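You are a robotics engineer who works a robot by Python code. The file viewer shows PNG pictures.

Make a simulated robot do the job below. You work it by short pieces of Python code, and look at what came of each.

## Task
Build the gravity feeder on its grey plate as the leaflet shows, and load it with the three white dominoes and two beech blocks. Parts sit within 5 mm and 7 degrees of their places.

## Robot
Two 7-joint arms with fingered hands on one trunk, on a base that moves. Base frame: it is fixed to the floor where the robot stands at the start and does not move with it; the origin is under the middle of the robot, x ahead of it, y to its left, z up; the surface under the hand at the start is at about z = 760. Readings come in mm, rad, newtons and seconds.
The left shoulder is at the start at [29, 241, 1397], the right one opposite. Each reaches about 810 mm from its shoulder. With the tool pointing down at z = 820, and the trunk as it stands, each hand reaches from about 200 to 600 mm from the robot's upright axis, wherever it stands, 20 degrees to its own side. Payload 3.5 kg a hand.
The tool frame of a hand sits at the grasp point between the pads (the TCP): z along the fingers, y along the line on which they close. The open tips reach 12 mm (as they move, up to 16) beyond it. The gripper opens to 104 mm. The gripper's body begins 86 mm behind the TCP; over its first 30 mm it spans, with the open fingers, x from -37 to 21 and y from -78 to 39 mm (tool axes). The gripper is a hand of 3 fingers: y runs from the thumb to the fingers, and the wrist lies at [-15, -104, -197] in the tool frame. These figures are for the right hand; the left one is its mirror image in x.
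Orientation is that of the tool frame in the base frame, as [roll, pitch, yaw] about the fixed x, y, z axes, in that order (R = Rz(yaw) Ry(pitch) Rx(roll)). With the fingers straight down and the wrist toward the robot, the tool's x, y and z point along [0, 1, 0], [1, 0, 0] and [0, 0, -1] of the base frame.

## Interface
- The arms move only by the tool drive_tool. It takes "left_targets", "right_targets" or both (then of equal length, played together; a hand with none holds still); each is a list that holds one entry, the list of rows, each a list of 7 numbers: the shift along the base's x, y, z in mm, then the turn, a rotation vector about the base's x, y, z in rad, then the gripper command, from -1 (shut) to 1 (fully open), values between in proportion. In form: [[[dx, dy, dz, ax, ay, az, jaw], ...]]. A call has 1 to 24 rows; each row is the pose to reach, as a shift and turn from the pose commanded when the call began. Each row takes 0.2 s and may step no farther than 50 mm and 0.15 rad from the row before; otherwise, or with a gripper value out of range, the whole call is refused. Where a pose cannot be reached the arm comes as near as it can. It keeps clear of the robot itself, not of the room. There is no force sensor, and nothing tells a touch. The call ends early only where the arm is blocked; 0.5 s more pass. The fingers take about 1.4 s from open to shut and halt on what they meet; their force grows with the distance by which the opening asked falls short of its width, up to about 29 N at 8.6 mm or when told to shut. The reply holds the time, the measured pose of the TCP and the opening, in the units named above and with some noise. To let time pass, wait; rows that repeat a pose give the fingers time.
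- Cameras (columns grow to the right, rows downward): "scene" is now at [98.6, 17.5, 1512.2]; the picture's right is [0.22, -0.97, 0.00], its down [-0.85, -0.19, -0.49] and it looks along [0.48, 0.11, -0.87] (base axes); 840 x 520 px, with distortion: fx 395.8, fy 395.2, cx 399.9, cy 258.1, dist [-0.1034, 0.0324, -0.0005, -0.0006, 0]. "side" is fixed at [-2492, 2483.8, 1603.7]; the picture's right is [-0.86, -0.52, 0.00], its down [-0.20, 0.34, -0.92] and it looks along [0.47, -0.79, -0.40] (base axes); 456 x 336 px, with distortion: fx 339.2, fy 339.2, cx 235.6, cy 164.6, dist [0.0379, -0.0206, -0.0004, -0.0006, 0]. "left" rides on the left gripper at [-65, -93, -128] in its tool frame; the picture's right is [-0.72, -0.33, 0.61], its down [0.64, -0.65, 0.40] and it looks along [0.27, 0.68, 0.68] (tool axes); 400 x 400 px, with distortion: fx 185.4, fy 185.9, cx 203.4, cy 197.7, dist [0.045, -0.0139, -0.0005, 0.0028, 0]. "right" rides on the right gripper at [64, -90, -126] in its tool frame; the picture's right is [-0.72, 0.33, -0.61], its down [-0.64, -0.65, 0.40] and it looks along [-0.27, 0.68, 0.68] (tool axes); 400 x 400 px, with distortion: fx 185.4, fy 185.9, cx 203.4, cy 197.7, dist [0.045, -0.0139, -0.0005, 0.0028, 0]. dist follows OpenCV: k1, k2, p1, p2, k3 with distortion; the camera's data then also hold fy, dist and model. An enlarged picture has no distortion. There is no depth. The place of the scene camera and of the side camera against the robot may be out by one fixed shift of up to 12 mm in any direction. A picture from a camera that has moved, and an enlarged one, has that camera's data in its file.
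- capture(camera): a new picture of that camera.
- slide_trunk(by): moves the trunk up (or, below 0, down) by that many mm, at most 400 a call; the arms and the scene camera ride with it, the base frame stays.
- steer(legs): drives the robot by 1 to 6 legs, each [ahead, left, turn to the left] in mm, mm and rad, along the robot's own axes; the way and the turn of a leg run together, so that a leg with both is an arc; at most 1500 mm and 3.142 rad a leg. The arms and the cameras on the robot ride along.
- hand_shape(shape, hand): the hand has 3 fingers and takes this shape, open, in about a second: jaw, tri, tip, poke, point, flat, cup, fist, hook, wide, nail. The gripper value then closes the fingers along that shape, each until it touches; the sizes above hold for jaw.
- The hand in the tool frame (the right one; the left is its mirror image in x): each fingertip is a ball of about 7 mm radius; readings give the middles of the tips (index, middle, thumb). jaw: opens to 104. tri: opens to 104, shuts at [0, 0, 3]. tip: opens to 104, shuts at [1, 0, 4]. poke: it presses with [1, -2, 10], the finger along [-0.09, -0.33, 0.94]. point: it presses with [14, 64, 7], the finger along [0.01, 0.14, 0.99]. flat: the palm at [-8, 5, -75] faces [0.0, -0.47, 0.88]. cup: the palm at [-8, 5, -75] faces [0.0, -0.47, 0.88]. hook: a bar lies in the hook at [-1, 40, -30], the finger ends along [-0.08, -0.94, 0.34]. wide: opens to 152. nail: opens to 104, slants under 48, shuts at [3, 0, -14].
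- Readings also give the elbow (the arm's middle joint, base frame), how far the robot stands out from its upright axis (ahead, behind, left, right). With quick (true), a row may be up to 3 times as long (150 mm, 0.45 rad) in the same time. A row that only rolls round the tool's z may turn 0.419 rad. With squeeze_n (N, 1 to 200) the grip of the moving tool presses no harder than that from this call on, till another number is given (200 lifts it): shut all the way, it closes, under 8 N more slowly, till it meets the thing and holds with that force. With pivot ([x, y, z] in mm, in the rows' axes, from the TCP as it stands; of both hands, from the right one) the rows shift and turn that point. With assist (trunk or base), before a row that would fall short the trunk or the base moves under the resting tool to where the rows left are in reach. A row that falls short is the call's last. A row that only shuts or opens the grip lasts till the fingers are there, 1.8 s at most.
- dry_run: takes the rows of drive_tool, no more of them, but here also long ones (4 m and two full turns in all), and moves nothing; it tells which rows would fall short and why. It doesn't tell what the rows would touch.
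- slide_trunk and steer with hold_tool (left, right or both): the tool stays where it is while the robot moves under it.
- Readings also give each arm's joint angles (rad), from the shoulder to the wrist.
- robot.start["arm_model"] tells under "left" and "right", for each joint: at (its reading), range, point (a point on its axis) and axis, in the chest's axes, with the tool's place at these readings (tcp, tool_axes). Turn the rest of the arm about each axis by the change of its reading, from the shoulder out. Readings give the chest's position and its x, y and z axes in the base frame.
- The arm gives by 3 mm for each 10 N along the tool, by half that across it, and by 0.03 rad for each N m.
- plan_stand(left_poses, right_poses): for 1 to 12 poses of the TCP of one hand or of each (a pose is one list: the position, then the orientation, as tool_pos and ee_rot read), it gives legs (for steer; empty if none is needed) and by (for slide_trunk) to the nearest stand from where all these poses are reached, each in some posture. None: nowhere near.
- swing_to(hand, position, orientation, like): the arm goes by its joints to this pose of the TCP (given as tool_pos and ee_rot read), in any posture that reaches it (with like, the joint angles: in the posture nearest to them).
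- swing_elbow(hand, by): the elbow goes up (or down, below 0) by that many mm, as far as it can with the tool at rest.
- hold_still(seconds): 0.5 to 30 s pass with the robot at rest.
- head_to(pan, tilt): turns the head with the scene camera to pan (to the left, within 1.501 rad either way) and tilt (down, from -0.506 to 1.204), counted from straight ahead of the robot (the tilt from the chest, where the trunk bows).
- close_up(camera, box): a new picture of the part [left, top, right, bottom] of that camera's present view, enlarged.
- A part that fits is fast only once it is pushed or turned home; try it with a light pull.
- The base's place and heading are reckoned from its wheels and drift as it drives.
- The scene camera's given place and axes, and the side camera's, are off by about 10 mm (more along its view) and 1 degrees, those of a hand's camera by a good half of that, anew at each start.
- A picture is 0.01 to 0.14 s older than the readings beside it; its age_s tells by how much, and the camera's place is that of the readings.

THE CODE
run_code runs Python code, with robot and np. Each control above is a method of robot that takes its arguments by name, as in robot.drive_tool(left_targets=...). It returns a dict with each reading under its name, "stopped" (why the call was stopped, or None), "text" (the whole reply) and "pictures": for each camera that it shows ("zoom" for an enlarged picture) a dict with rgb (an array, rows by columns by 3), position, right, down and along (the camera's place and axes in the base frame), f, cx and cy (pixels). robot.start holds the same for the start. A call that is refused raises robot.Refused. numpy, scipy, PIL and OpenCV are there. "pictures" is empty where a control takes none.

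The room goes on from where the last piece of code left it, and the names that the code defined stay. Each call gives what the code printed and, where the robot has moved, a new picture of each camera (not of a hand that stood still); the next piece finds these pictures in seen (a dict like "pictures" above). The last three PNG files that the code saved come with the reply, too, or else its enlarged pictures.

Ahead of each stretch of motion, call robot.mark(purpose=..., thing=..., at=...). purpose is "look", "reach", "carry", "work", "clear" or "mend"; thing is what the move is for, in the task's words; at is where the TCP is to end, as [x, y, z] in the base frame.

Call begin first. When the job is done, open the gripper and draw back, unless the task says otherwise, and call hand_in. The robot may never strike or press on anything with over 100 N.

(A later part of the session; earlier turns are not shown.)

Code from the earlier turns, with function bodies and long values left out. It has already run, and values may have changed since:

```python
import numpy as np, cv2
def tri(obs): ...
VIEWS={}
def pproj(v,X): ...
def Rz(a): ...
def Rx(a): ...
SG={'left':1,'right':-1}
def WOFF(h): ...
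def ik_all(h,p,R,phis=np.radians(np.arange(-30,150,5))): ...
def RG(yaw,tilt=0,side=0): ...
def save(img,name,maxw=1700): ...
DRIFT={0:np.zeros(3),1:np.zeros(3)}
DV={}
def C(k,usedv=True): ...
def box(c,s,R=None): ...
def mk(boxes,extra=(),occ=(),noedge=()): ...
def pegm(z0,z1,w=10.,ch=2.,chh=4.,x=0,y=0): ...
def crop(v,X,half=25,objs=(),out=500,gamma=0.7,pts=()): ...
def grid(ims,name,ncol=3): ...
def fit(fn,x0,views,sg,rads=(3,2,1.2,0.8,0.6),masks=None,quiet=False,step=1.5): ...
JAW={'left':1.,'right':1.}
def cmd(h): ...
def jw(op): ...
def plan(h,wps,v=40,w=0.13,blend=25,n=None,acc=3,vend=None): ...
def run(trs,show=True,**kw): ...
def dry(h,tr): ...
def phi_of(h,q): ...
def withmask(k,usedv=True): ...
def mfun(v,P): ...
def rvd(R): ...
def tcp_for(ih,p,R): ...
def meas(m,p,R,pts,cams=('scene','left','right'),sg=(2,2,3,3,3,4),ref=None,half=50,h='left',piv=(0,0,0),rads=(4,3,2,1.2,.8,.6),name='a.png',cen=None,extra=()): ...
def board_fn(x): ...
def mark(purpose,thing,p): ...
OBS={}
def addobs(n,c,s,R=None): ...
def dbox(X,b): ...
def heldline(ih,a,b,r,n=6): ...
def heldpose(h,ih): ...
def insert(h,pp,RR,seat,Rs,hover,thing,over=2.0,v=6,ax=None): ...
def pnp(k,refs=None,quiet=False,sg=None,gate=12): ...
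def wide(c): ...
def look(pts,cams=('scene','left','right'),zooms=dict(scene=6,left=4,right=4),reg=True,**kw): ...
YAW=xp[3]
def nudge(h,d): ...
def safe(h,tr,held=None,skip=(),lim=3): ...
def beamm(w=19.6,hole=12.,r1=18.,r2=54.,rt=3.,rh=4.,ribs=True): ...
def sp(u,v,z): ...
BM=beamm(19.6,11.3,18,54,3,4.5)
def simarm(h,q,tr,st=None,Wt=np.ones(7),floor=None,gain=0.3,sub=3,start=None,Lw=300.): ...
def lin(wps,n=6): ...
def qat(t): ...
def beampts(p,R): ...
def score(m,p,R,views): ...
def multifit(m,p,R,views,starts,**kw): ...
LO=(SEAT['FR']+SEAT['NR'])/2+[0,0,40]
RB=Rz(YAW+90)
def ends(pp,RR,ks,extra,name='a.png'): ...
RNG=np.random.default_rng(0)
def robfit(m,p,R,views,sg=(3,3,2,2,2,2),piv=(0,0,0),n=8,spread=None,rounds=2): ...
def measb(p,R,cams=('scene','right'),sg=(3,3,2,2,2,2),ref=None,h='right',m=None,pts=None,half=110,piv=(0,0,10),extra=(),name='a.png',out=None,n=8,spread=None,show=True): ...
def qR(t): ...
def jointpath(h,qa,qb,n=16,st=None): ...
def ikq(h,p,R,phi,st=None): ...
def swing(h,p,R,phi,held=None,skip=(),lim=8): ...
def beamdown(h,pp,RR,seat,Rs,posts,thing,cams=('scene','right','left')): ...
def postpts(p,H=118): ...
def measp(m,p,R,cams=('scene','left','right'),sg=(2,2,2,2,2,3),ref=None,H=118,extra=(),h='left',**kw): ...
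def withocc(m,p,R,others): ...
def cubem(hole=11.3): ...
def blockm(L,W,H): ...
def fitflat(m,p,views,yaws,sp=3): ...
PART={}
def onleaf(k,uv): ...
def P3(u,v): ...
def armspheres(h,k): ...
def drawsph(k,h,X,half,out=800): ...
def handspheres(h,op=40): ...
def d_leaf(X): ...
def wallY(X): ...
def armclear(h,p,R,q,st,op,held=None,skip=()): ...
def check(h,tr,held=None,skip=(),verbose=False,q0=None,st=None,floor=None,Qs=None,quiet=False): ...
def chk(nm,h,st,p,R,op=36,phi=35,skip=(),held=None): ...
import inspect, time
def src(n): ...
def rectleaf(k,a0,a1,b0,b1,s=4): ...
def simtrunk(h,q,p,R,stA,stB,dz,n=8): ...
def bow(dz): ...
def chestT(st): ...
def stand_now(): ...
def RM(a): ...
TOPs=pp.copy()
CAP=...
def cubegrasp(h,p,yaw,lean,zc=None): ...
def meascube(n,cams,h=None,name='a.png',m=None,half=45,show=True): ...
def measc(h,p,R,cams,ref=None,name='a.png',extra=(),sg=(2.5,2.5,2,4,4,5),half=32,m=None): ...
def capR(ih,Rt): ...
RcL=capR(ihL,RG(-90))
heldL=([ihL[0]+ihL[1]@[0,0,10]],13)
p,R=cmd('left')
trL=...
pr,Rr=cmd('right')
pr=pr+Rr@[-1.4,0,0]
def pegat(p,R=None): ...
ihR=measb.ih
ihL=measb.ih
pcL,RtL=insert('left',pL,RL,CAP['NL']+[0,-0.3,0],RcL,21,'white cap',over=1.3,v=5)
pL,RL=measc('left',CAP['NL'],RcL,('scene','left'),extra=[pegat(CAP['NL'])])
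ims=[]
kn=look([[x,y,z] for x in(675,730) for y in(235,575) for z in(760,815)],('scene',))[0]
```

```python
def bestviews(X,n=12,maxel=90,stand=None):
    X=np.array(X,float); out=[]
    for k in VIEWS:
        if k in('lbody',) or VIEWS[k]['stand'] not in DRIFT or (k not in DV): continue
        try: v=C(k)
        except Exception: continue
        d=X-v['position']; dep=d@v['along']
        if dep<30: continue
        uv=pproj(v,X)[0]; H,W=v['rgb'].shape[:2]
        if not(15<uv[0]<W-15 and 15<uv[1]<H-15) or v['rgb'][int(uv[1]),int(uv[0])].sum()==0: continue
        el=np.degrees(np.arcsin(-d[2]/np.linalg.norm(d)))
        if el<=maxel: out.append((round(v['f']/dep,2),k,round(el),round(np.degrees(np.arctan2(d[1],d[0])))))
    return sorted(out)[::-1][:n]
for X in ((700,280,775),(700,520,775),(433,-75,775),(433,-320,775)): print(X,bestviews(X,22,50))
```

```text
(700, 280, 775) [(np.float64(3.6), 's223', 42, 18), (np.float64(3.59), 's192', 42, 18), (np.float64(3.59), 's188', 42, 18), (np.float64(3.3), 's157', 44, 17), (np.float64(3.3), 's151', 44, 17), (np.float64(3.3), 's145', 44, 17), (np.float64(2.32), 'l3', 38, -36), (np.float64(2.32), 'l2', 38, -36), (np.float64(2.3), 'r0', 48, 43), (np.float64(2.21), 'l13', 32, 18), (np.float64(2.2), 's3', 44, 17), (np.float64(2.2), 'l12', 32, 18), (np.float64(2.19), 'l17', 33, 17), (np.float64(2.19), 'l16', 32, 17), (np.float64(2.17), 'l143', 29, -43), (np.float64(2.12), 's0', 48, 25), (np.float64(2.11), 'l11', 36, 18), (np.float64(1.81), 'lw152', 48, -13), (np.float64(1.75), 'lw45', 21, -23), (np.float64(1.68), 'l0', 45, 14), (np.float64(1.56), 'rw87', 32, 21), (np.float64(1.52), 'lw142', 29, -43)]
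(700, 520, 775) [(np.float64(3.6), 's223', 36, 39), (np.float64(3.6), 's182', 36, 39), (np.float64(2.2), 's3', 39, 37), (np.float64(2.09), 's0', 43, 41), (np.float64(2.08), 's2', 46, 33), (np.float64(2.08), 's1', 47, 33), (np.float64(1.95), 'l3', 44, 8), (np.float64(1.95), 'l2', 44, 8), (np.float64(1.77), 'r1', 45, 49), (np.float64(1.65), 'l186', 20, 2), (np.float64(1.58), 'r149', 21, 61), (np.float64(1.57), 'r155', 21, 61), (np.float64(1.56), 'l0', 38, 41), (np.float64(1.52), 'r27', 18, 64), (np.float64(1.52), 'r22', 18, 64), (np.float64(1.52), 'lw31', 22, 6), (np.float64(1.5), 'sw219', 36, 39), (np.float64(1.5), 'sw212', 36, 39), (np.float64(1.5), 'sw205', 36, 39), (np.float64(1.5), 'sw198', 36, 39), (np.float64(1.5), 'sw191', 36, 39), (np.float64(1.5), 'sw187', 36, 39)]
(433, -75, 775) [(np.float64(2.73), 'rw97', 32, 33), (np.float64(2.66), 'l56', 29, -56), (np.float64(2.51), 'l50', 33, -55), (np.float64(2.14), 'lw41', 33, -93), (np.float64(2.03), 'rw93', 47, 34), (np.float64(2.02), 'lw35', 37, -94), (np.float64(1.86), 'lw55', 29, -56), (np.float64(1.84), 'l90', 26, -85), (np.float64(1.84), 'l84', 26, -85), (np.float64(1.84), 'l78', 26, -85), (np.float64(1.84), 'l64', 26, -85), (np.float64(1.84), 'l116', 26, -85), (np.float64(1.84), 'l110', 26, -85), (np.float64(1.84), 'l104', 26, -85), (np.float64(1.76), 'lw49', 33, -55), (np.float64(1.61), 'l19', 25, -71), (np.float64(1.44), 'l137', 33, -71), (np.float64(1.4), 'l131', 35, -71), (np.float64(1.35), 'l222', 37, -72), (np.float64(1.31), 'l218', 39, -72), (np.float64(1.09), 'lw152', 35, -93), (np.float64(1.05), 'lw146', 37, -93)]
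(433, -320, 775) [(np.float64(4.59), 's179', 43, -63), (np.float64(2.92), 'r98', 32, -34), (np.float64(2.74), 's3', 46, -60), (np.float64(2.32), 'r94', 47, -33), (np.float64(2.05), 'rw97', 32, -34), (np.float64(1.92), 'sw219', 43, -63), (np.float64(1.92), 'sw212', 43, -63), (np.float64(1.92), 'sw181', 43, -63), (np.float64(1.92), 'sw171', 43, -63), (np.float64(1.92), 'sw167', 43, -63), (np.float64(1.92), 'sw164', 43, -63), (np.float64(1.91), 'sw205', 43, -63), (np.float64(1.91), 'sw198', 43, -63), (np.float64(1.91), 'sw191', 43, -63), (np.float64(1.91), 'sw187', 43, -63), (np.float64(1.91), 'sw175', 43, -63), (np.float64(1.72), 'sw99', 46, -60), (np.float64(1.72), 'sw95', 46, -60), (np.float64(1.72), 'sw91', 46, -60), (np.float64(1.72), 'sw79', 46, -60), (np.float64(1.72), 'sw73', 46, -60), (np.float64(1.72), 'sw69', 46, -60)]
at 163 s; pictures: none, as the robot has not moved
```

```python
def rectify(k,o,a,b,na,nb,s=8,gamma=0.45):
    v=C(k); A,B=np.meshgrid(np.arange(na[0],na[1],1/s),np.arange(nb[1],nb[0],-1/s)); X=np.array(o)+A.reshape(-1,1)*np.array(a)+B.reshape(-1,1)*np.array(b)
    uv=pproj(v,X).reshape(*A.shape,2).astype(np.float32); im=cv2.remap(v['rgb'],uv[...,0],uv[...,1],cv2.INTER_CUBIC); return (255*(im/255.)**gamma).astype(np.uint8)
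ims=[crop(C(k),X,50,(),420,gamma=0.45) for k,X in (('s157',(700,280,775)),('l3',(700,280,775)),('l13',(700,280,775)),('l143',(700,280,775)),('s182',(700,520,775)),('l186',(700,520,775)),('r155',(700,520,775)),('r27',(700,520,775)),('rw97',(433,-75,775)),('l56',(433,-75,775)),('l50',(433,-75,775)),('r98',(433,-320,775)))]
grid(ims,'a.png',4)
```

```text
at 163 s; pictures: a.png
```

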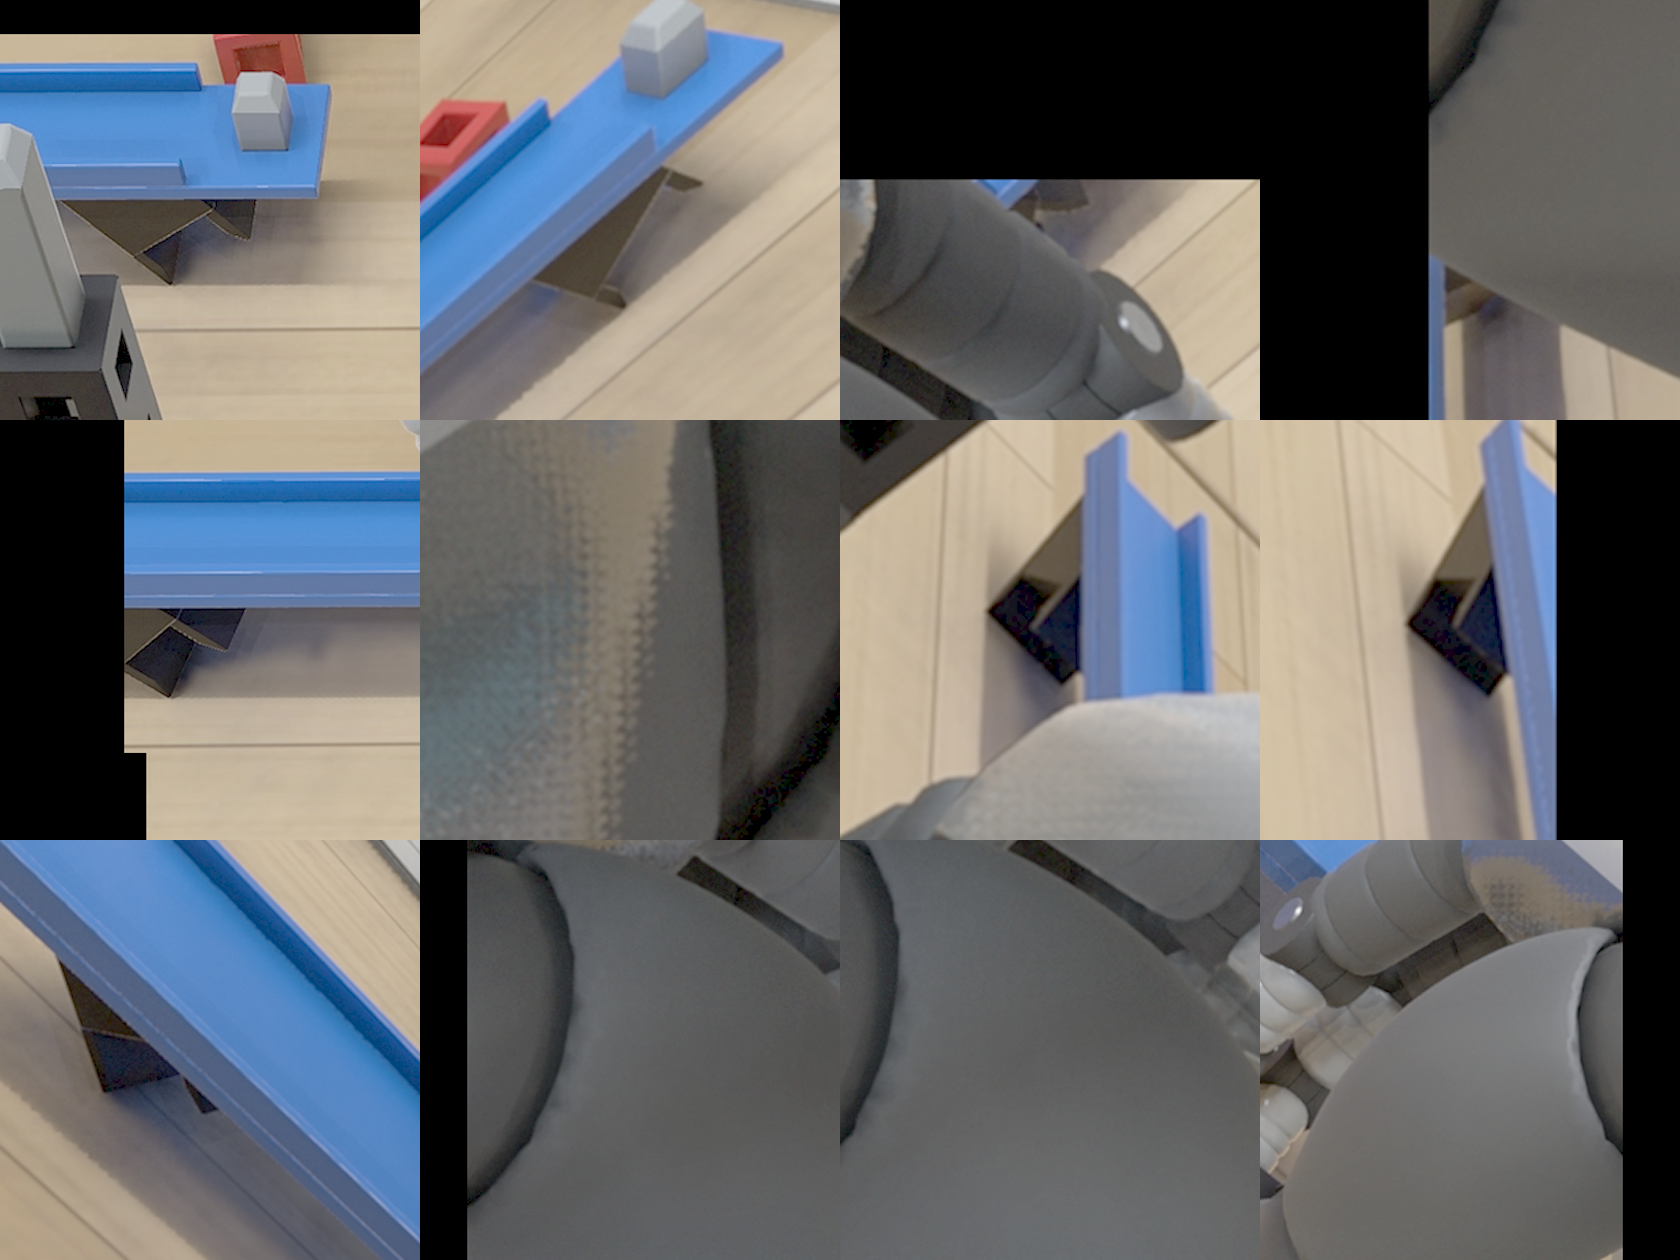

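```python
def uncrop(k,X,half,out,xy):
    v=C(k); X=np.array(X,float); uv=pproj(v,X)[0]; dep=(X-v['position'])@v['along']; r=half*v['f']/dep; s=out/(2*r); return v,(np.array(xy)+.5)/s-.5+uv-r
X0=(700,280,775)
for nm,a,b in (('near end top',(317,190),(783-420,44)),('near wall end top',(182,163),(652-420,128)),('far wall end top',(198,64),(542-420,101)),('peg near-left base',(236,149),(659-420,96)),('lug1 tip',(171,283),(625-420,307)),('lug2 tip',(249,238),(702-420,183)),('wedge corner',(134,258),(597-420,293)),('lug2 root',(213,206),(668-420,168))):
    print(nm,tri([uncrop('s157',X0,50,420,a),uncrop('l3',X0,50,420,b)]))
```

```text
near end top (array([688.5 , 250.58, 793.17]), [0.38927371253068654, 0.38927371253065385])
near wall end top (array([689.64, 280.42, 800.14]), [0.2964993018445332, 0.29649930184449885])
far wall end top (array([721.94, 280.29, 800.28]), [0.19132327393114829, 0.19132327393126783])
peg near-left base (array([699.44, 269.94, 795.92]), [0.5411645607420382, 0.5411645607421672])
lug1 tip (array([691.07, 291.37, 760.03]), [0.12934236772599014, 0.12934236772600857])
lug2 tip (array([690.68, 269.76, 775.31]), [0.14919573040425307, 0.14919573040417333])
wedge corner (array([689.85, 297.88, 770.64]), [0.6011242377640618, 0.6011242377640728])
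lug2 root (array([691.42, 276.43, 785.31]), [0.22247667498717796, 0.22247667498731385])
at 163 s; pictures: none, as the robot has not moved
```

```python
def chanm(W,y0,y1,yw,t=3,hw=7,tw=2.4,peg=True,extra=(),occ=()):
    """origin: floor top at the peg; +y to the high end"""
    bs=[box((0,(y0+y1)/2,-t/2),(W,y1-y0,t))]+[box((s*(W-tw)/2,(yw+y1)/2,hw/2),(tw,y1-yw,hw)) for s in(-1,1)]
    b,e,o=pegm(0,18,10.9,2,4)
    return mk(bs+[b],e+list(extra),[o]+list(occ))
def chfn(x): return chanm(x[5],x[6],x[7],x[8],x[9],x[10],x[11]),np.array(x[:3]),Rz(x[3])@Rx(x[4])
vsN=[withmask(k) for k in('s3','l3','sw164','s157','s182','r0','l0')]
xN=fit(chfn,[705.5,264.5,793,-0.5,0,33,-14,305,16,3,7,2.4],vsN,[3,3,2,1,.5,2,2,8,2,1,1,.7],rads=(4,3,2,1.2,.8,.6),masks=mfun,step=3)
vsW=[withmask(k) for k in('s3','s179','r180','rw97','rw93','rw162')]
xW=fit(chfn,[437,-340,793,1.8,0,57,-14,305,16,3,7,2.4],vsW,[4,5,2,1,.5,2,2,8,2,1,1,.7],rads=(5,4,3,2,1.2,.8,.6),masks=mfun,step=3)
grid([crop(C(k),chfn(x)[1]+chfn(x)[2]@[0,y,0],45,[chfn(x)],420) for x,k,y in((xN,'s157',10),(xN,'l3',10),(xN,'sw164',290),(xN,'l3',290),(xW,'s179',10),(xW,'rw162',10),(xW,'s179',290),(xW,'rw97',290))],'a.png',4)
```

```text
fit [705.   263.67 792.89  -0.43   0.2   31.42 -12.59 304.7   16.72   3.12   6.93   0.16] sd [0.22 0.13 0.23 0.14 0.13 0.17 0.19 0.53 0.21 0.14 0.12 0.12] inl 1451 / 2676
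fit [ 437.46 -339.25  793.09    2.11    0.18   57.68  -14.12  305.04   15.98    3.04    6.86    0.23] sd [0.11 0.26 0.18 0.04 0.05 0.14 0.36 0.28 0.42 0.24 0.17 0.11] inl 903 / 2432
at 163 s; pictures: a.png
```

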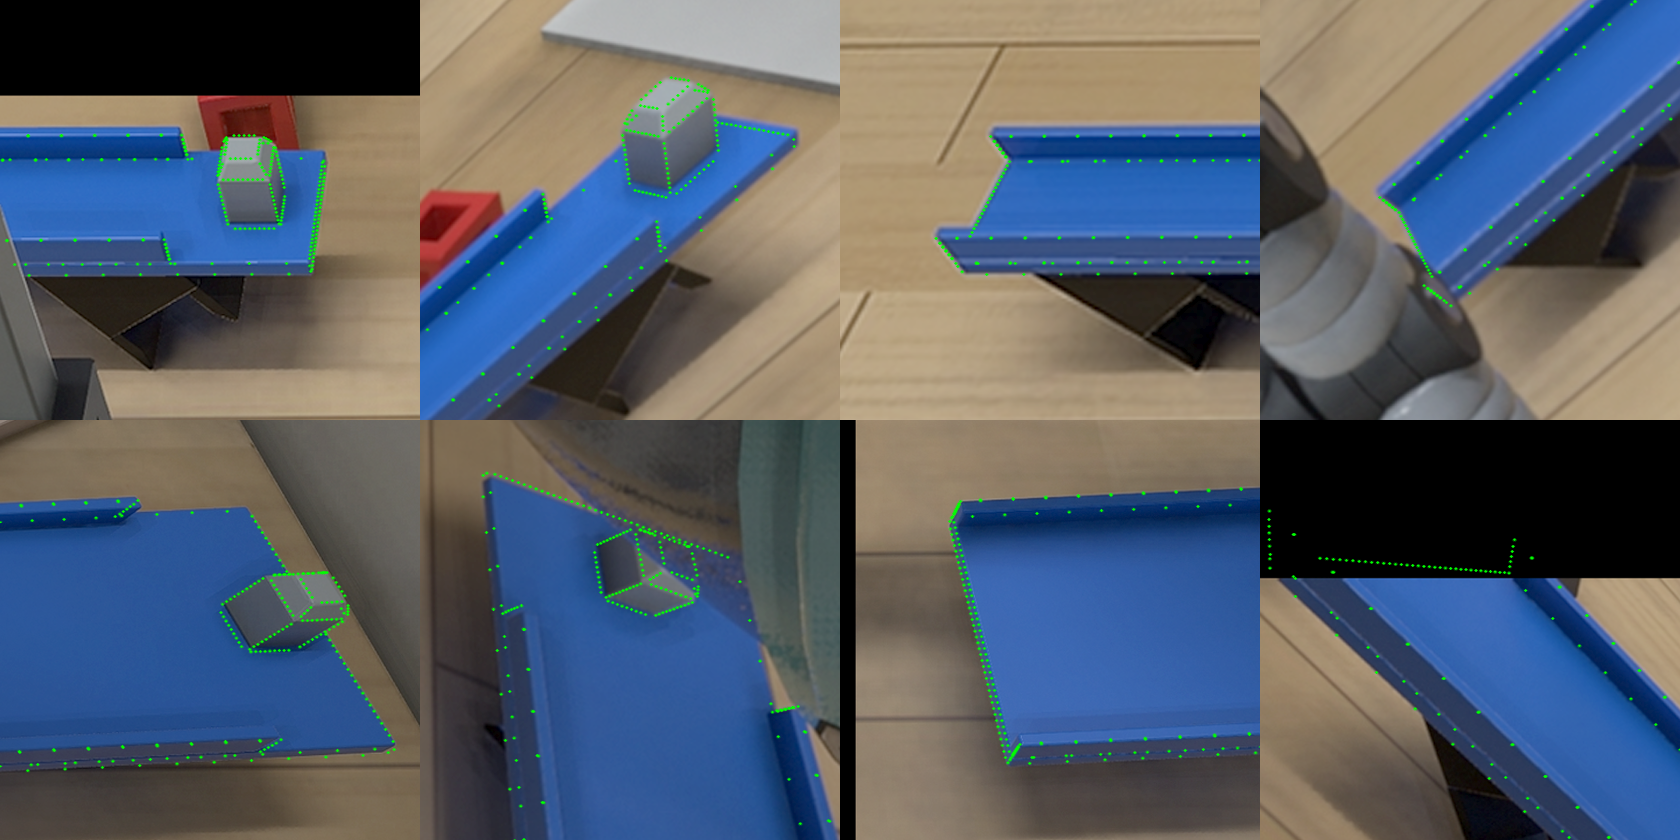

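```python
def mfit(fn,x0,vs,sg,n=10,spread=None,rads=(1.2,.8,.6),step=3):
    best=None; sc=[]; x0=np.array(x0,float); sp=np.array(spread if spread is not None else np.array(sg)*0.6)
    for i in range(n):
        xs=(x0 if i<n//2 else best[1])+RNG.normal(size=len(x0))*sp*(0 if i==0 else 1 if i<n//2 else .5)
        x=fit(fn,xs,vs,sg,rads=rads,masks=mfun,step=step,quiet=True); s=score(*fn(x),vs); sc.append(round(s))
        if best is None or s>best[0]: best=(s,x)
    print(sorted(sc)[::-1],best[1]); return best[1]
xN=mfit(chfn,[705.8,263.7,792.9,-0.43,0.2,33.5,-13,304.8,16.5,3,7,2.5],vsN,[.7,.5,.5,.1,.1,.8,.5,.5,.5,.3,.4,.3],n=14)
xW=mfit(chfn,[437.5,-339.3,793,2.1,0.18,58,-13.5,304.8,16.3,3,7,2.5],vsW,[.7,.5,.5,.1,.1,.8,.5,.5,.5,.3,.4,.3],n=14)
grid([crop(C(k),chfn(x)[1]+chfn(x)[2]@[0,y,0],36,[chfn(x)],420) for x,k,y in((xN,'s157',10),(xN,'l3',10),(xN,'sw164',290),(xN,'l3',290),(xW,'s179',10),(xW,'rw162',10),(xW,'s179',290),(xW,'r180',290))],'a.png',4)
```

```text
[1513, 1513, 1512, 1509, 1508, 1508, 1481, 1440, 1440, 1417, 1416, 1414, 1406, 1392] [705.16 263.61 794.14  -0.49   0.14  34.26 -12.85 304.17  17.32   3.16   6.9    2.95]
[1216, 1216, 1213, 1212, 1210, 1199, 1188, 1174, 1138, 1134, 1084, 1051, 1005, 999] [ 437.72 -339.35  793.99    2.25    0.06   58.01  -12.99  305.14   17.09    3.05    7.16    2.84]
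at 163 s; pictures: a.png
```

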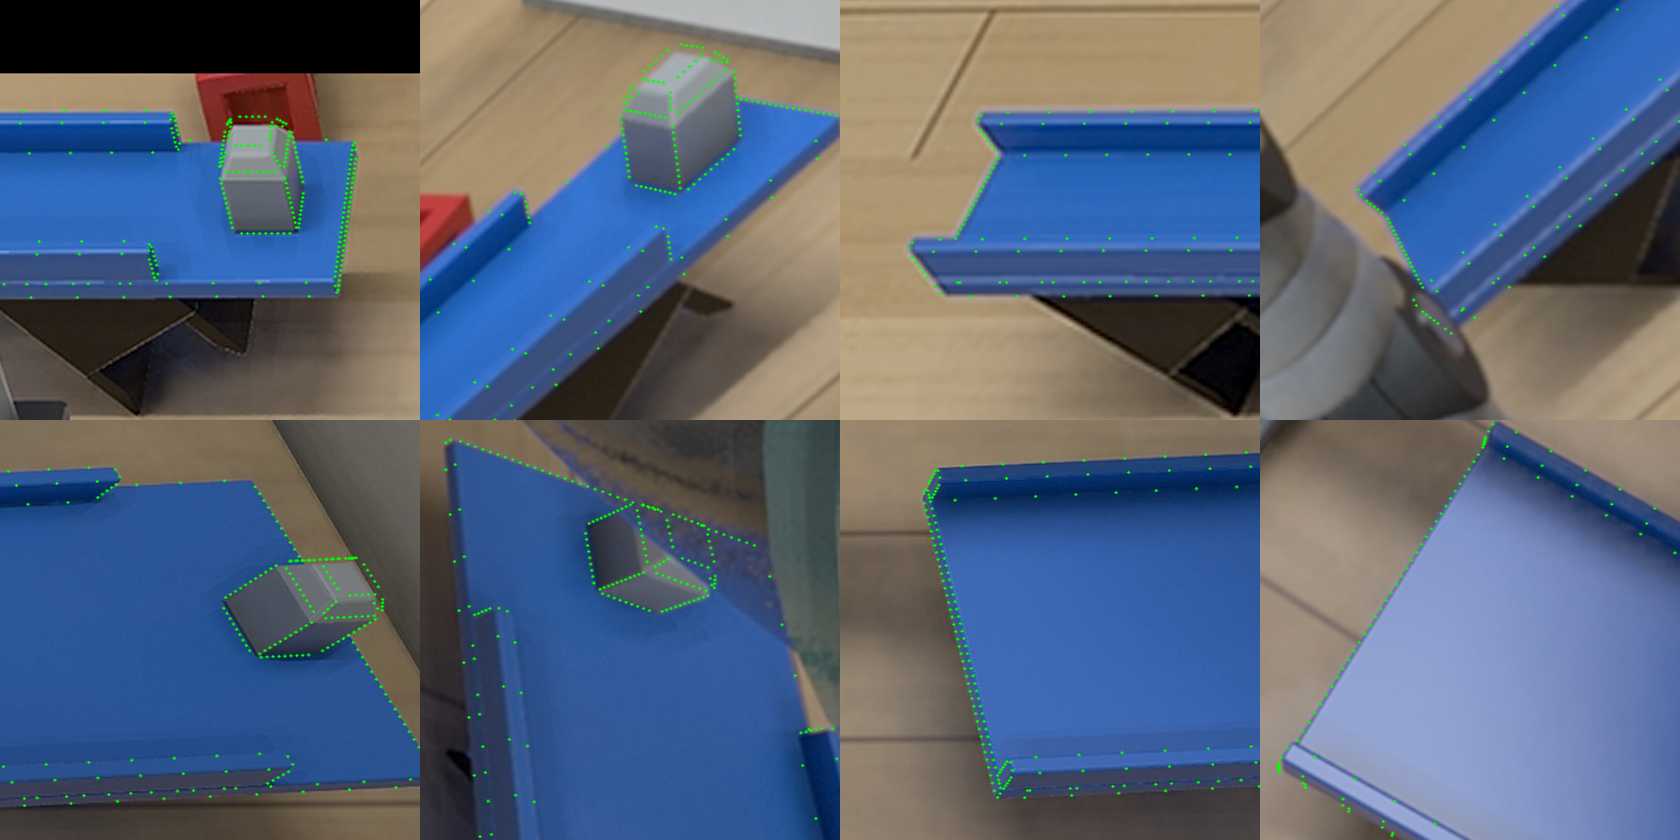

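```python
_,pN,RN=chfn(xN); _,pW,RW=chfn(xW); RN=Rz(xN[3]); RW=Rz(xW[3]); pN[2]=pW[2]=794.1
S35=np.radians(35); uu=np.array([0,np.cos(S35),-np.sin(S35)]); ww=np.array([0,np.sin(S35),np.cos(S35)])
def sad(k,p,R,x,u0,w0):
    im=rectify(k,p+R@[x,0,0],-(R@uu),R@ww,(-u0-35,-u0+35),(w0-25,w0+35),10,0.4).copy()
    for i in range(0,70,5): cv2.line(im,(i*10,590),(i*10,600),(255,0,0),1); cv2.putText(im,str(u0+35-i),(i*10+1,588),0,0.33,(255,0,0))
    for i in range(0,60,5): cv2.line(im,(0,i*10),(10,i*10),(255,0,0),1); cv2.putText(im,str(w0+35-i),(12,i*10+4),0,0.33,(255,0,0))
    return im
grid([sad('s157',pN,RN,-15,30,0),sad('l3',pN,RN,-15,30,0),sad('s182',pN,RN,-15,230,140),sad('sw164',pN,RN,-15,230,140)],'a.png',2)
```

```text
at 163 s; pictures: a.png
```

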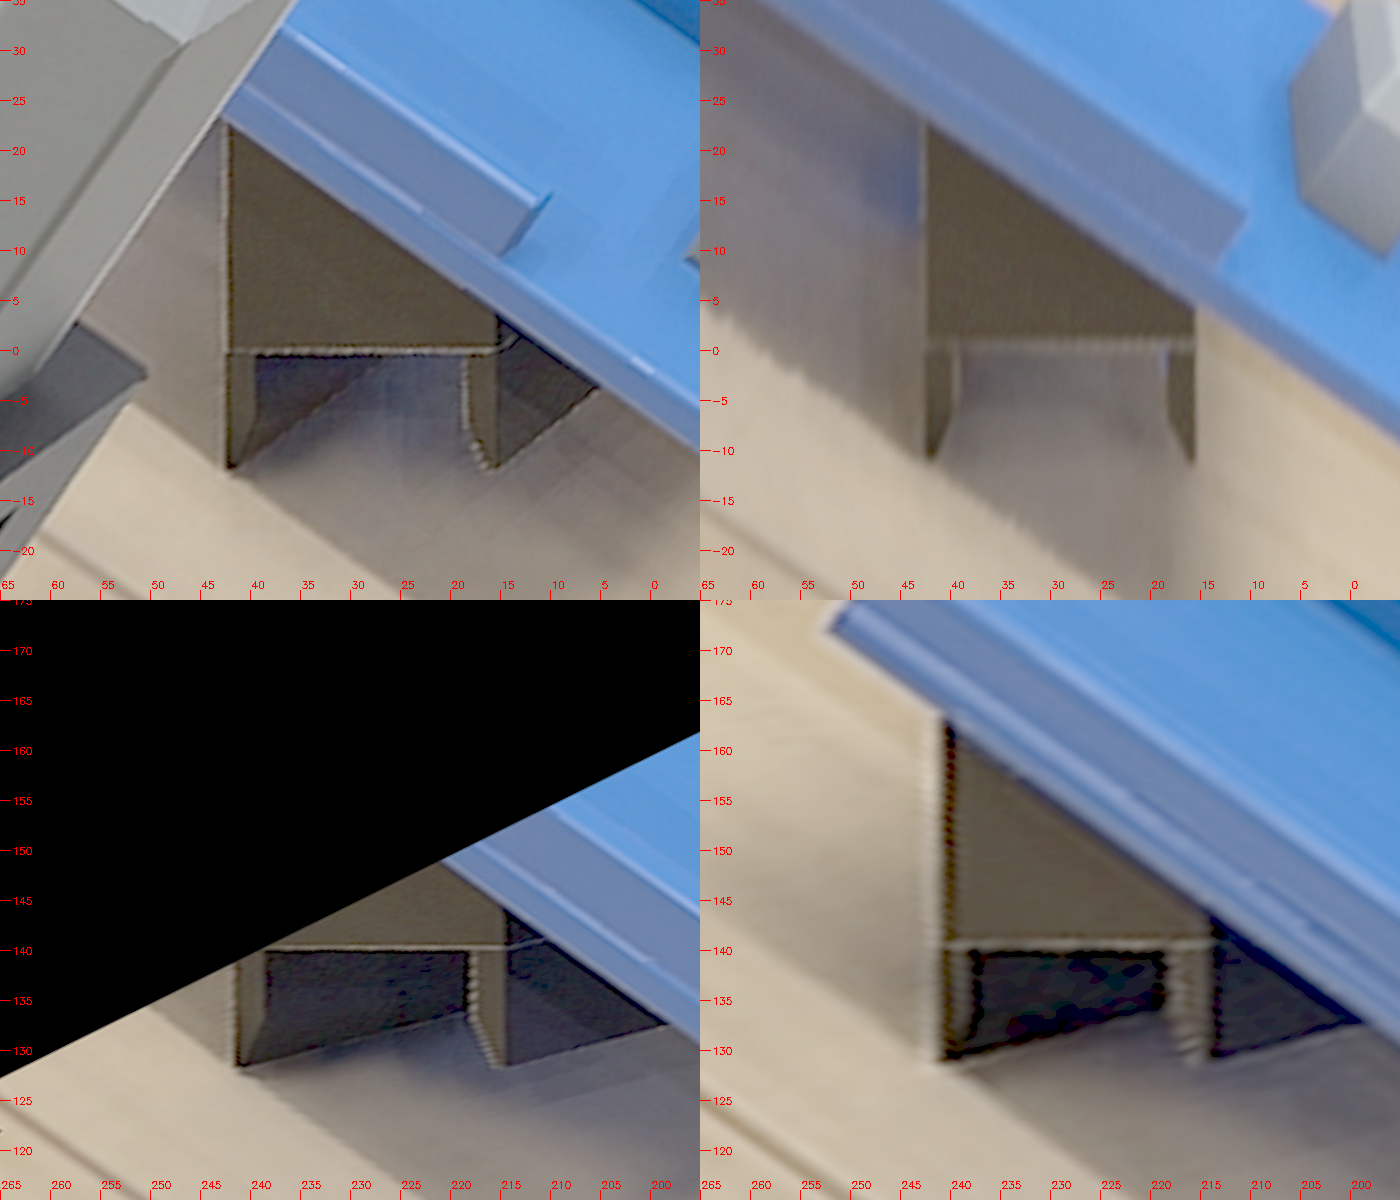

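```python
def saddle(u0,w0,hw,floor_w):
    P=lambda u,w,x:np.array([x,0,0])+uu*(u0+u)+ww*(w0+w)
    prof=[(-13.5,floor_w(u0-13.5)-w0),(-13.5,-12),(-13,-12),(-10.5,-6),(-10.5,0),(10.5,0),(10.5,-6),(13,-12),(13.5,-12),(13.5,floor_w(u0+13.5)-w0)]
    seg=[(P(*a,s*hw),P(*b,s*hw)) for s in(-1,1) for a,b in zip(prof,prof[1:]) if a[1]!=-12 or b[1]!=-12]+[(P(u,-12,-hw),P(u,-12,hw)) for u in(-13.3,13.3)]
    Rb=np.c_[[1,0,0],uu,ww]
    occ=[box(P(0,2,0),(2*hw,27,4),Rb),box(P(7,7,0),(2*hw,13,14),Rb)]+[box(P(s*12,-3,0),(2*hw,3,6),Rb) for s in(-1,1)]+[box(P(s*13,-8.5,0),(2*hw,1,5),Rb) for s in(-1,1)]
    return seg,occ
fw=lambda u:u*np.tan(S35)-3/np.cos(S35)
def chutem(W,u0=29,w0=0.3,hw=14.5,du=200,dw=140,ph=17):
    s1,o1=saddle(u0,w0,hw,fw); s2,o2=saddle(u0+du,w0+dw,hw,fw)
    bs=[box((0,146,-1.5),(W,318,3))]+[box((s*(W-3)/2,161,3.5),(3,288,7)) for s in(-1,1)]
    b,e,o=pegm(0,ph,10.9,2,4); return mk(bs+[b],e+s1+s2,[o]+o1+o2)
def fn(x): return chutem(34,x[4],x[5],x[6],x[7],x[8],x[9]),np.array(x[:3]),Rz(x[3])
vsN2=vsN+[withmask(k) for k in('s223','r155','r27')]
x=mfit(fn,[*pN,xN[3],29,0.3,14.5,200,140,17],vsN2,[.5,.5,.5,.1,.6,.6,.8,.6,.3,.7],n=10,step=1.5); xN2=x
def fnW(x): return chutem(58,xN2[4],xN2[5],x[4],200,140,xN2[9]),np.array(x[:3]),Rz(x[3])
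for hw in(14.5,20,26):
    xx=mfit(fnW,[*pW,xW[3],hw],vsW,[.5,.5,.5,.1,2],n=4,step=1.5)
grid([crop(C(k),x[:3]+Rz(x[3])@[0,y,-10],40,[f(x)],420,gamma=0.5) for f,x,k,y in((fn,xN2,'s157',20),(fn,xN2,'l3',20),(fn,xN2,'s182',270),(fn,xN2,'r155',270),(fnW,[*xx[:4],14.5],'rw97',270),(fnW,[*xx[:4],14.5],'rw162',20))]+[crop(C(k),LO+RB@[0,y,22],22,[(BM,LO,RB)],420,gamma=0.45) for k,y in(('sw219',36),('r144',-36)) if k in VIEWS],'a.png',4)
print(bestviews(LO+[-36,0,22],10),bestviews(TOPs+[-36,0,22],10))
```

```text
[2723, 2722, 2719, 2718, 2713, 2710, 2710, 2703, 2702, 2681] [705.12 263.64 794.08  -0.65  28.87  -0.32  14.86 199.95 140.25  16.42]
[1292, 1291, 1290, 1288] [ 437.7  -339.13  794.3     2.23   14.83]
[1279, 1276, 1276, 1272] [ 437.69 -339.15  794.27    2.23   19.52]
[1287, 1287, 1285, 1285] [ 437.67 -339.15  794.27    2.22   25.45]
[(np.float64(5.19), 'l56', 34, -42), (np.float64(4.94), 'lw41', 37, -123), (np.float64(4.71), 's112', 65, -19), (np.float64(4.7), 's54', 65, -19), (np.float64(4.7), 's48', 65, -19), (np.float64(4.7), 's106', 65, -19), (np.float64(4.7), 's100', 65, -19), (np.float64(4.62), 'l50', 41, -39), (np.float64(4.46), 'r114', 50, 72), (np.float64(4.37), 'lw35', 45, -123)] [(np.float64(7.26), 's220', 50, 35), (np.float64(7.26), 's216', 50, 35), (np.float64(7.26), 's182', 50, 35), (np.float64(7.24), 's188', 51, 35), (np.float64(7.23), 's192', 50, 35), (np.float64(6.26), 'r82', 27, 74), (np.float64(6.14), 's25', 53, 32), (np.float64(6.14), 's22', 53, 32), (np.float64(6.14), 's14', 53, 32), (np.float64(6.13), 's86', 53, 32)]
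at 163 s; pictures: a.png
```

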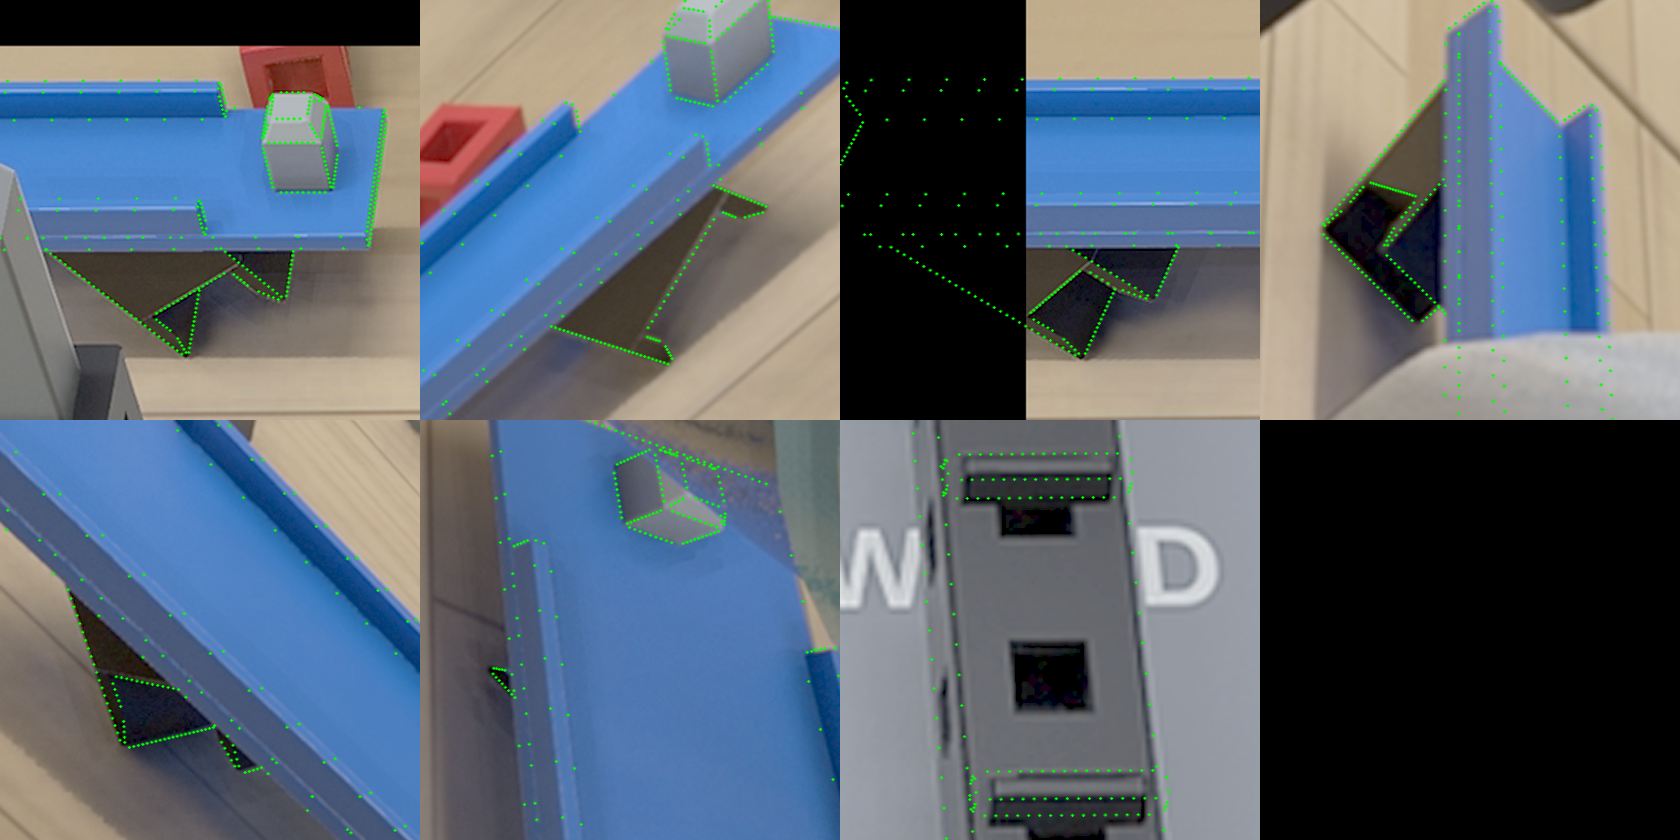

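```python
CHN=chutem(34,28.9,-0.2,15,200,140,16.5); CHW=chutem(58,28.9,-0.2,15,200,140,16.5)
pN=xN2[:3].copy(); RN=Rz(xN2[3]); pW=np.array([437.7,-339.15,794.2]); RW=Rz(2.23)
RS=Rz(YAW)@Rx(35); LOt=LO+[0,0,20]; print(LO,TOPs)
def lane(x): return LOt+Rz(YAW)@[x,-28.9,0.2]
def com(W):
    parts=[(W*318*3,[0,146,-1.5]),(2*3*288*7,[0,161,3.5])]
    for u0,w0 in((28.9,-.2),(228.9,139.8)):
        h0=fw(u0)-w0; parts+=[(30*27*h0,uu*(u0+2.6)+ww*(w0+h0*0.53)),(2*30*(18+10),uu*u0+ww*(w0-5))]
    parts+=[(11*11*16,[0,0,8])]; V=sum(v for v,_ in parts); return V/1000,sum(v*np.array(c) for v,c in parts)/V
print(com(34),com(58))
def chgrasp(h,p,R,y,lean,zc=2.5,tilt=0):
    Rt=R@RG(0,tilt,lean); return p+R@[0,y,zc]-Rt@[1.2*SG[h],0,3.5],Rt
st=stand_now()
for nm,h,p0,R0,x in(('narrow','left',pN,RN,36),('wide','right',pW,RW,-36),('narrow','right',pN,RN,36)):
    for ln in(-15,0):
        for ph in(20,45,70):
            g,Rg=chgrasp(h,p0,R0,150,ln); chk(f'{nm} {h} pick {ln} {ph}',h,st,g,Rg,50 if nm=='narrow' else 72,ph,skip=(nm,))
            g,Rg=chgrasp(h,lane(x),RS,150,ln); chk(f'{nm} {h} put  {ln} {ph}',h,st,g+[0,0,20],Rg,40 if nm=='narrow' else 62,ph,skip=(nm,))
```

```text
[423.71  50.84 809.28] [424.11 250.88 949.04]
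(np.float64(77.03497321249449), array([  0.  , 147.02,  -4.66])) (np.float64(99.93097321249448), array([  0.  , 146.79,  -3.94]))
narrow left pick -15 20 [ 1.    0.34 -0.2   1.01  0.64 -1.15  0.03] {'mg': np.float64(0.74), 'table': 26}
narrow left put  -15 20 NONE d=380
narrow left pick -15 45 [ 1.09  0.53 -0.62  1.01  0.93 -0.99  0.21] {'mg': np.float64(0.93), 'table': 26}
narrow left put  -15 45 NONE d=380
narrow left pick -15 70 [ 1.28  0.66 -1.11  1.01  1.23 -0.8   0.34] {'mg': np.float64(0.98), 'table': 26}
narrow left put  -15 70 NONE d=380
narrow left pick 0 20 [ 0.99  0.27 -0.24  1.11  0.32 -1.21  0.08] {'mg': np.float64(0.68), 'table': 29}
narrow left put  0 20 NONE d=418
narrow left pick 0 45 [ 1.09  0.47 -0.65  1.11  0.6  -1.11  0.31] {'mg': np.float64(0.87), 'table': 29}
narrow left put  0 45 NONE d=418
narrow left pick 0 70 [ 1.29  0.61 -1.13  1.11  0.86 -0.95  0.52] {'mg': np.float64(1.01), 'table': 29}
narrow left put  0 70 NONE d=418
wide right pick -15 20 [ 0.1   0.33  0.01  2.38  0.07 -1.63  0.03] {'mg': np.float64(0.13), 'table': 27}
wide right put  -15 20 NONE d=255
wide right pick -15 45 [ 0.14  0.72 -0.2   2.38  0.21 -1.57  0.44] {'mg': np.float64(0.13), 'wall': 32, 'table': 27}
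wide right put  -15 45 NONE d=255
wide right pick -15 70 [ 0.38  1.08 -0.6   2.38  0.32 -1.46  0.84] {'mg': np.float64(0.13), 'wall': -32, 'table': 27}
wide right put  -15 70 [ 1.29  0.31 -1.23  2.44  0.62 -1.92  1.81] {'mg': np.float64(0.08), 'chest': 18}
wide right pick 0 20 [ 0.08  0.36  0.21  2.33  0.43 -1.59  0.07] {'mg': np.float64(0.18), 'table': 29}
wide right put  0 20 NONE d=229
wide right pick 0 45 [ 0.03  0.74  0.03  2.33  0.54 -1.39  0.43] {'mg': np.float64(0.18), 'wall': 22, 'table': 29}
wide right put  0 45 NONE d=229
wide right pick 0 70 [ 0.09  1.13 -0.22  2.33  0.58 -1.17  0.8 ] {'mg': np.float64(0.18), 'wall': -43, 'table': 29}
wide right put  0 70 NONE d=229
narrow right pick -15 20 NONE d=770
narrow right put  -15 20 NONE d=311
narrow right pick -15 45 NONE d=770
narrow right put  -15 45 [ 1.    0.17 -0.87  2.21  0.41 -1.91  1.29] {'mg': np.float64(0.09)}
narrow right pick -15 70 NONE d=770
narrow right put  -15 70 [ 1.33  0.37 -1.18  2.21  0.66 -1.71  1.64] {'mg': np.float64(0.3)}
narrow right pick 0 20 NONE d=732
narrow right put  0 20 [ 0.64  0.04 -0.56  2.3   0.29 -1.77  1.02] {'mg': np.float64(0.22), 'table': 40, 'dom1': 39}
narrow right pick 0 45 NONE d=732
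narrow right put  0 45 [ 0.89  0.34 -0.81  2.3   0.49 -1.61  1.4 ] {'mg': np.float64(0.22)}
narrow right pick 0 70 NONE d=732
narrow right put  0 70 [ 1.24  0.55 -1.18  2.3   0.61 -1.4   1.75] {'mg': np.float64(0.22)}
at 163 s; pictures: none, as the robot has not moved
```

```python
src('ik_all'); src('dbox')
def best(h,st,p,R,op=36,skip=(),held=None,phis=range(0,100,12),mgmin=0.1):
    c,Rc=chestT(st); p=np.array(p,float)
    if np.linalg.norm((p+R@WOFF(h)-c)@Rc-[20,240.5*SG[h],0])>572: return None
    o=[a for a in ik_all(h,(p-c)@Rc,Rc.T@R,np.radians(list(phis))) if a['q'][5]<0 and a['q'][1]<1.57]; out=None
    for a in o:
        w=armclear(h,p,R,a['q'],st,op,held,skip); mg=w.pop('mg'); w.pop('reach'); t=w.pop('table')
        if mg<mgmin or t<0: continue
        k=min(w,key=w.get); s=min(w[k],25)+min(mg,0.35)*40
        if out is None or s>out[0]: out=(s,round(mg,2),k,round(w[k]),round(phi_of(h,a['q'])),a['q'])
    return out
addobs('capN',CAP['NL']+[0,0,10],(20,20,20)); addobs('capF',CAP['FL']+[0,0,10],(20,20,20))
t0=time.time(); res=[]
for X0 in(10,60,110):
 for Y0 in(20,70,130):
  for hd in(0,15,30,45):
    row=[]
    for dz in(0,-70,-140,-210,-280):
        st=(X0,Y0,hd,dz); a=best('left',st,*chgrasp('left',pN,RN,147,-12),50,('narrow',)); g,Rg=chgrasp('left',lane(36),RS,147,-12); b=best('left',st,g+[0,0,15],Rg,40,('narrow',))
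        row.append(('P' if a else '-')+(f'{b[1]:.2f}/{b[3]}' if b else '-'))
    if any(r[1]!='-' for r in row): print(X0,Y0,hd,row)
print(time.time()-t0)
```

```text
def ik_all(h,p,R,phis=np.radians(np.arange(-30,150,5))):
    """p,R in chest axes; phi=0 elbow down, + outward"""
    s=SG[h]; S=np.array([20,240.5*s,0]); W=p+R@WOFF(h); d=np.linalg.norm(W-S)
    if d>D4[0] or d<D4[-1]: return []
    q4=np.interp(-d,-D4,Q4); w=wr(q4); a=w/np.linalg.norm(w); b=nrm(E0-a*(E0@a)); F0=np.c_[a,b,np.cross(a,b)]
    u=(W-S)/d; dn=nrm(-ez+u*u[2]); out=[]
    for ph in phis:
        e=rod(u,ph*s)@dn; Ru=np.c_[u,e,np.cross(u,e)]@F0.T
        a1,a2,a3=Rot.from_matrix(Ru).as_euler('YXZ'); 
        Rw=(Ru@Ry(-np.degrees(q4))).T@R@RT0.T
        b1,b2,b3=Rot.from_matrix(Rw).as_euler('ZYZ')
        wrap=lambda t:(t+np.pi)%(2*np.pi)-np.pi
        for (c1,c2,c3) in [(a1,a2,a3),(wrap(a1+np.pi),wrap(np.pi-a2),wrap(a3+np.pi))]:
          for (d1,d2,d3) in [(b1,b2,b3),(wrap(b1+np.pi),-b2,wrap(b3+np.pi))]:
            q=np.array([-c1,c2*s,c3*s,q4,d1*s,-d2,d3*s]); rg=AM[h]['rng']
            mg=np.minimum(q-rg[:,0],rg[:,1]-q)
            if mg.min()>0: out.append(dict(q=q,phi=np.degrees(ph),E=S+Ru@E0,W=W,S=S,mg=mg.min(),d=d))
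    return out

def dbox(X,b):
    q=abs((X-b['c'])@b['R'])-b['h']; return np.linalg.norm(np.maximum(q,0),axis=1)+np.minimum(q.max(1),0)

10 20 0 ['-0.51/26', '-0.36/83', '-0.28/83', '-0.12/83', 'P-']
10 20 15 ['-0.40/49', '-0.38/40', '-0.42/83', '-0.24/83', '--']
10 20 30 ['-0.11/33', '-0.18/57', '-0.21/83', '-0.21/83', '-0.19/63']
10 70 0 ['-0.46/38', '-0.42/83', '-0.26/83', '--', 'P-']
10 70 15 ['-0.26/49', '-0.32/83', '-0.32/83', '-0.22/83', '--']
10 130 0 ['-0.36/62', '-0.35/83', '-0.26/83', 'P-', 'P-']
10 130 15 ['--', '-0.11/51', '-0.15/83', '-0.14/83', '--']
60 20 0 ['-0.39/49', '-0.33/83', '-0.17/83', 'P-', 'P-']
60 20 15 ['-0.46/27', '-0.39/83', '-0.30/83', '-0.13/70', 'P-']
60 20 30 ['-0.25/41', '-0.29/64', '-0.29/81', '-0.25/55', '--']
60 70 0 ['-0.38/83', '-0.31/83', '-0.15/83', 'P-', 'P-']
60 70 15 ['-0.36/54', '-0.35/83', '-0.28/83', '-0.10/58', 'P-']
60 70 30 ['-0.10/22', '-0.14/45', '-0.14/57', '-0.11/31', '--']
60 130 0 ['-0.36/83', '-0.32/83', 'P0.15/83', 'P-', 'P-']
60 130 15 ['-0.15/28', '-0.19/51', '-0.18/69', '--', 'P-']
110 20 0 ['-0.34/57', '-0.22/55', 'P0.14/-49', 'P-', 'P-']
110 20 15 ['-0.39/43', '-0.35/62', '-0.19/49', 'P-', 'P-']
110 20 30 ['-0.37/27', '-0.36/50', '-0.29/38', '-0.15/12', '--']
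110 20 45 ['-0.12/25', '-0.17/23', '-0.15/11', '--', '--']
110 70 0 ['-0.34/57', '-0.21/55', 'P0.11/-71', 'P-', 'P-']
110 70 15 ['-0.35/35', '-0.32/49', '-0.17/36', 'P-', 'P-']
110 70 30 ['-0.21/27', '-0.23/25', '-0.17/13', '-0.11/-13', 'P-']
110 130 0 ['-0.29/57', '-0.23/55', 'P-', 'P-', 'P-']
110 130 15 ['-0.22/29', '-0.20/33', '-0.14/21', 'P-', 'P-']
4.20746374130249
at 163 s; pictures: none, as the robot has not moved
```

```python
OBS.pop('capF'); OBS.pop('w4',None)
OBS['narrow']=box(pN+RN@[0,146,-13],(34,318,42),RN); OBS['wide']=box(pW+RW@[0,146,-13],(58,318,42),RW)
gN,RgN=chgrasp('left',pN,RN,147,-10); print(gN)
p,R=cmd('left'); j0=JAW['left']; JAW['left']=jw(36)
trL=plan('left',[(p+[0,0,30],R),((375,330,1005),RG(-80)),((540,400,930),RG(-35,0,-5),jw(44)),(gN+[-15,0,55],RgN,jw(52))],v=[11,26,36,28],blend=[12,50,70])
check('left',trL); JAW['left']=j0
RcR=capR(ihR,RG(90)); pcR,RtR=tcp_for(ihR,CAP['FL'],RcR); print(pcR,rvd(RtR@RG(0).T)); heldR=([ihR[0]+ihR[1]@[0,0,10]],13)
p,R=cmd('right')
trR=plan('right',[(p+[-3,0,40],R),((530,-215,890),RG(25)),((490,40,975),RG(65)),(pcR+[-2,-50,38],RtR),(pcR+[0,0,26],RtR)],v=[12,30,36,30,12],blend=[20,60,90,22])
check('right',trR,heldR); dry('right',trR)
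```

```text
[706.79 410.06 800.23]
21 rows, end phi 46 q [ 1.11  0.59 -0.62  1.25  0.83 -1.18  0.36] {'mg': (0.15, 0), 'NL': (29.93, 0), 'narrow': (39.82, 20), 'NLp': (11.18, 0), 'topbeam': (9.87, 0), 'capN': (6.09, 0)}
[502.13 250.56 985.16] [ 2.08  0.08 92.62]
27 rows, end phi 32 q [ 1.37 -0.25 -0.59  1.24  1.06 -1.74 -0.51] {'mg': (0.07, 15), 'leaf': (31.35, 4), 'table': (1.36, 0), 'FL': (43.0, 26), 'FLp': (5.0, 26), 'w3': (15.65, 0), 'topbeam': (17.98, 26)}
every row is in reach
right fingertips at the last pose, as now bent (base frame): [[457.0, 327.0, 1008.0], [475.0, 329.0, 1007.0], [469.0, 297.0, 1008.0]]
at 163 s; pictures: scene, side
```

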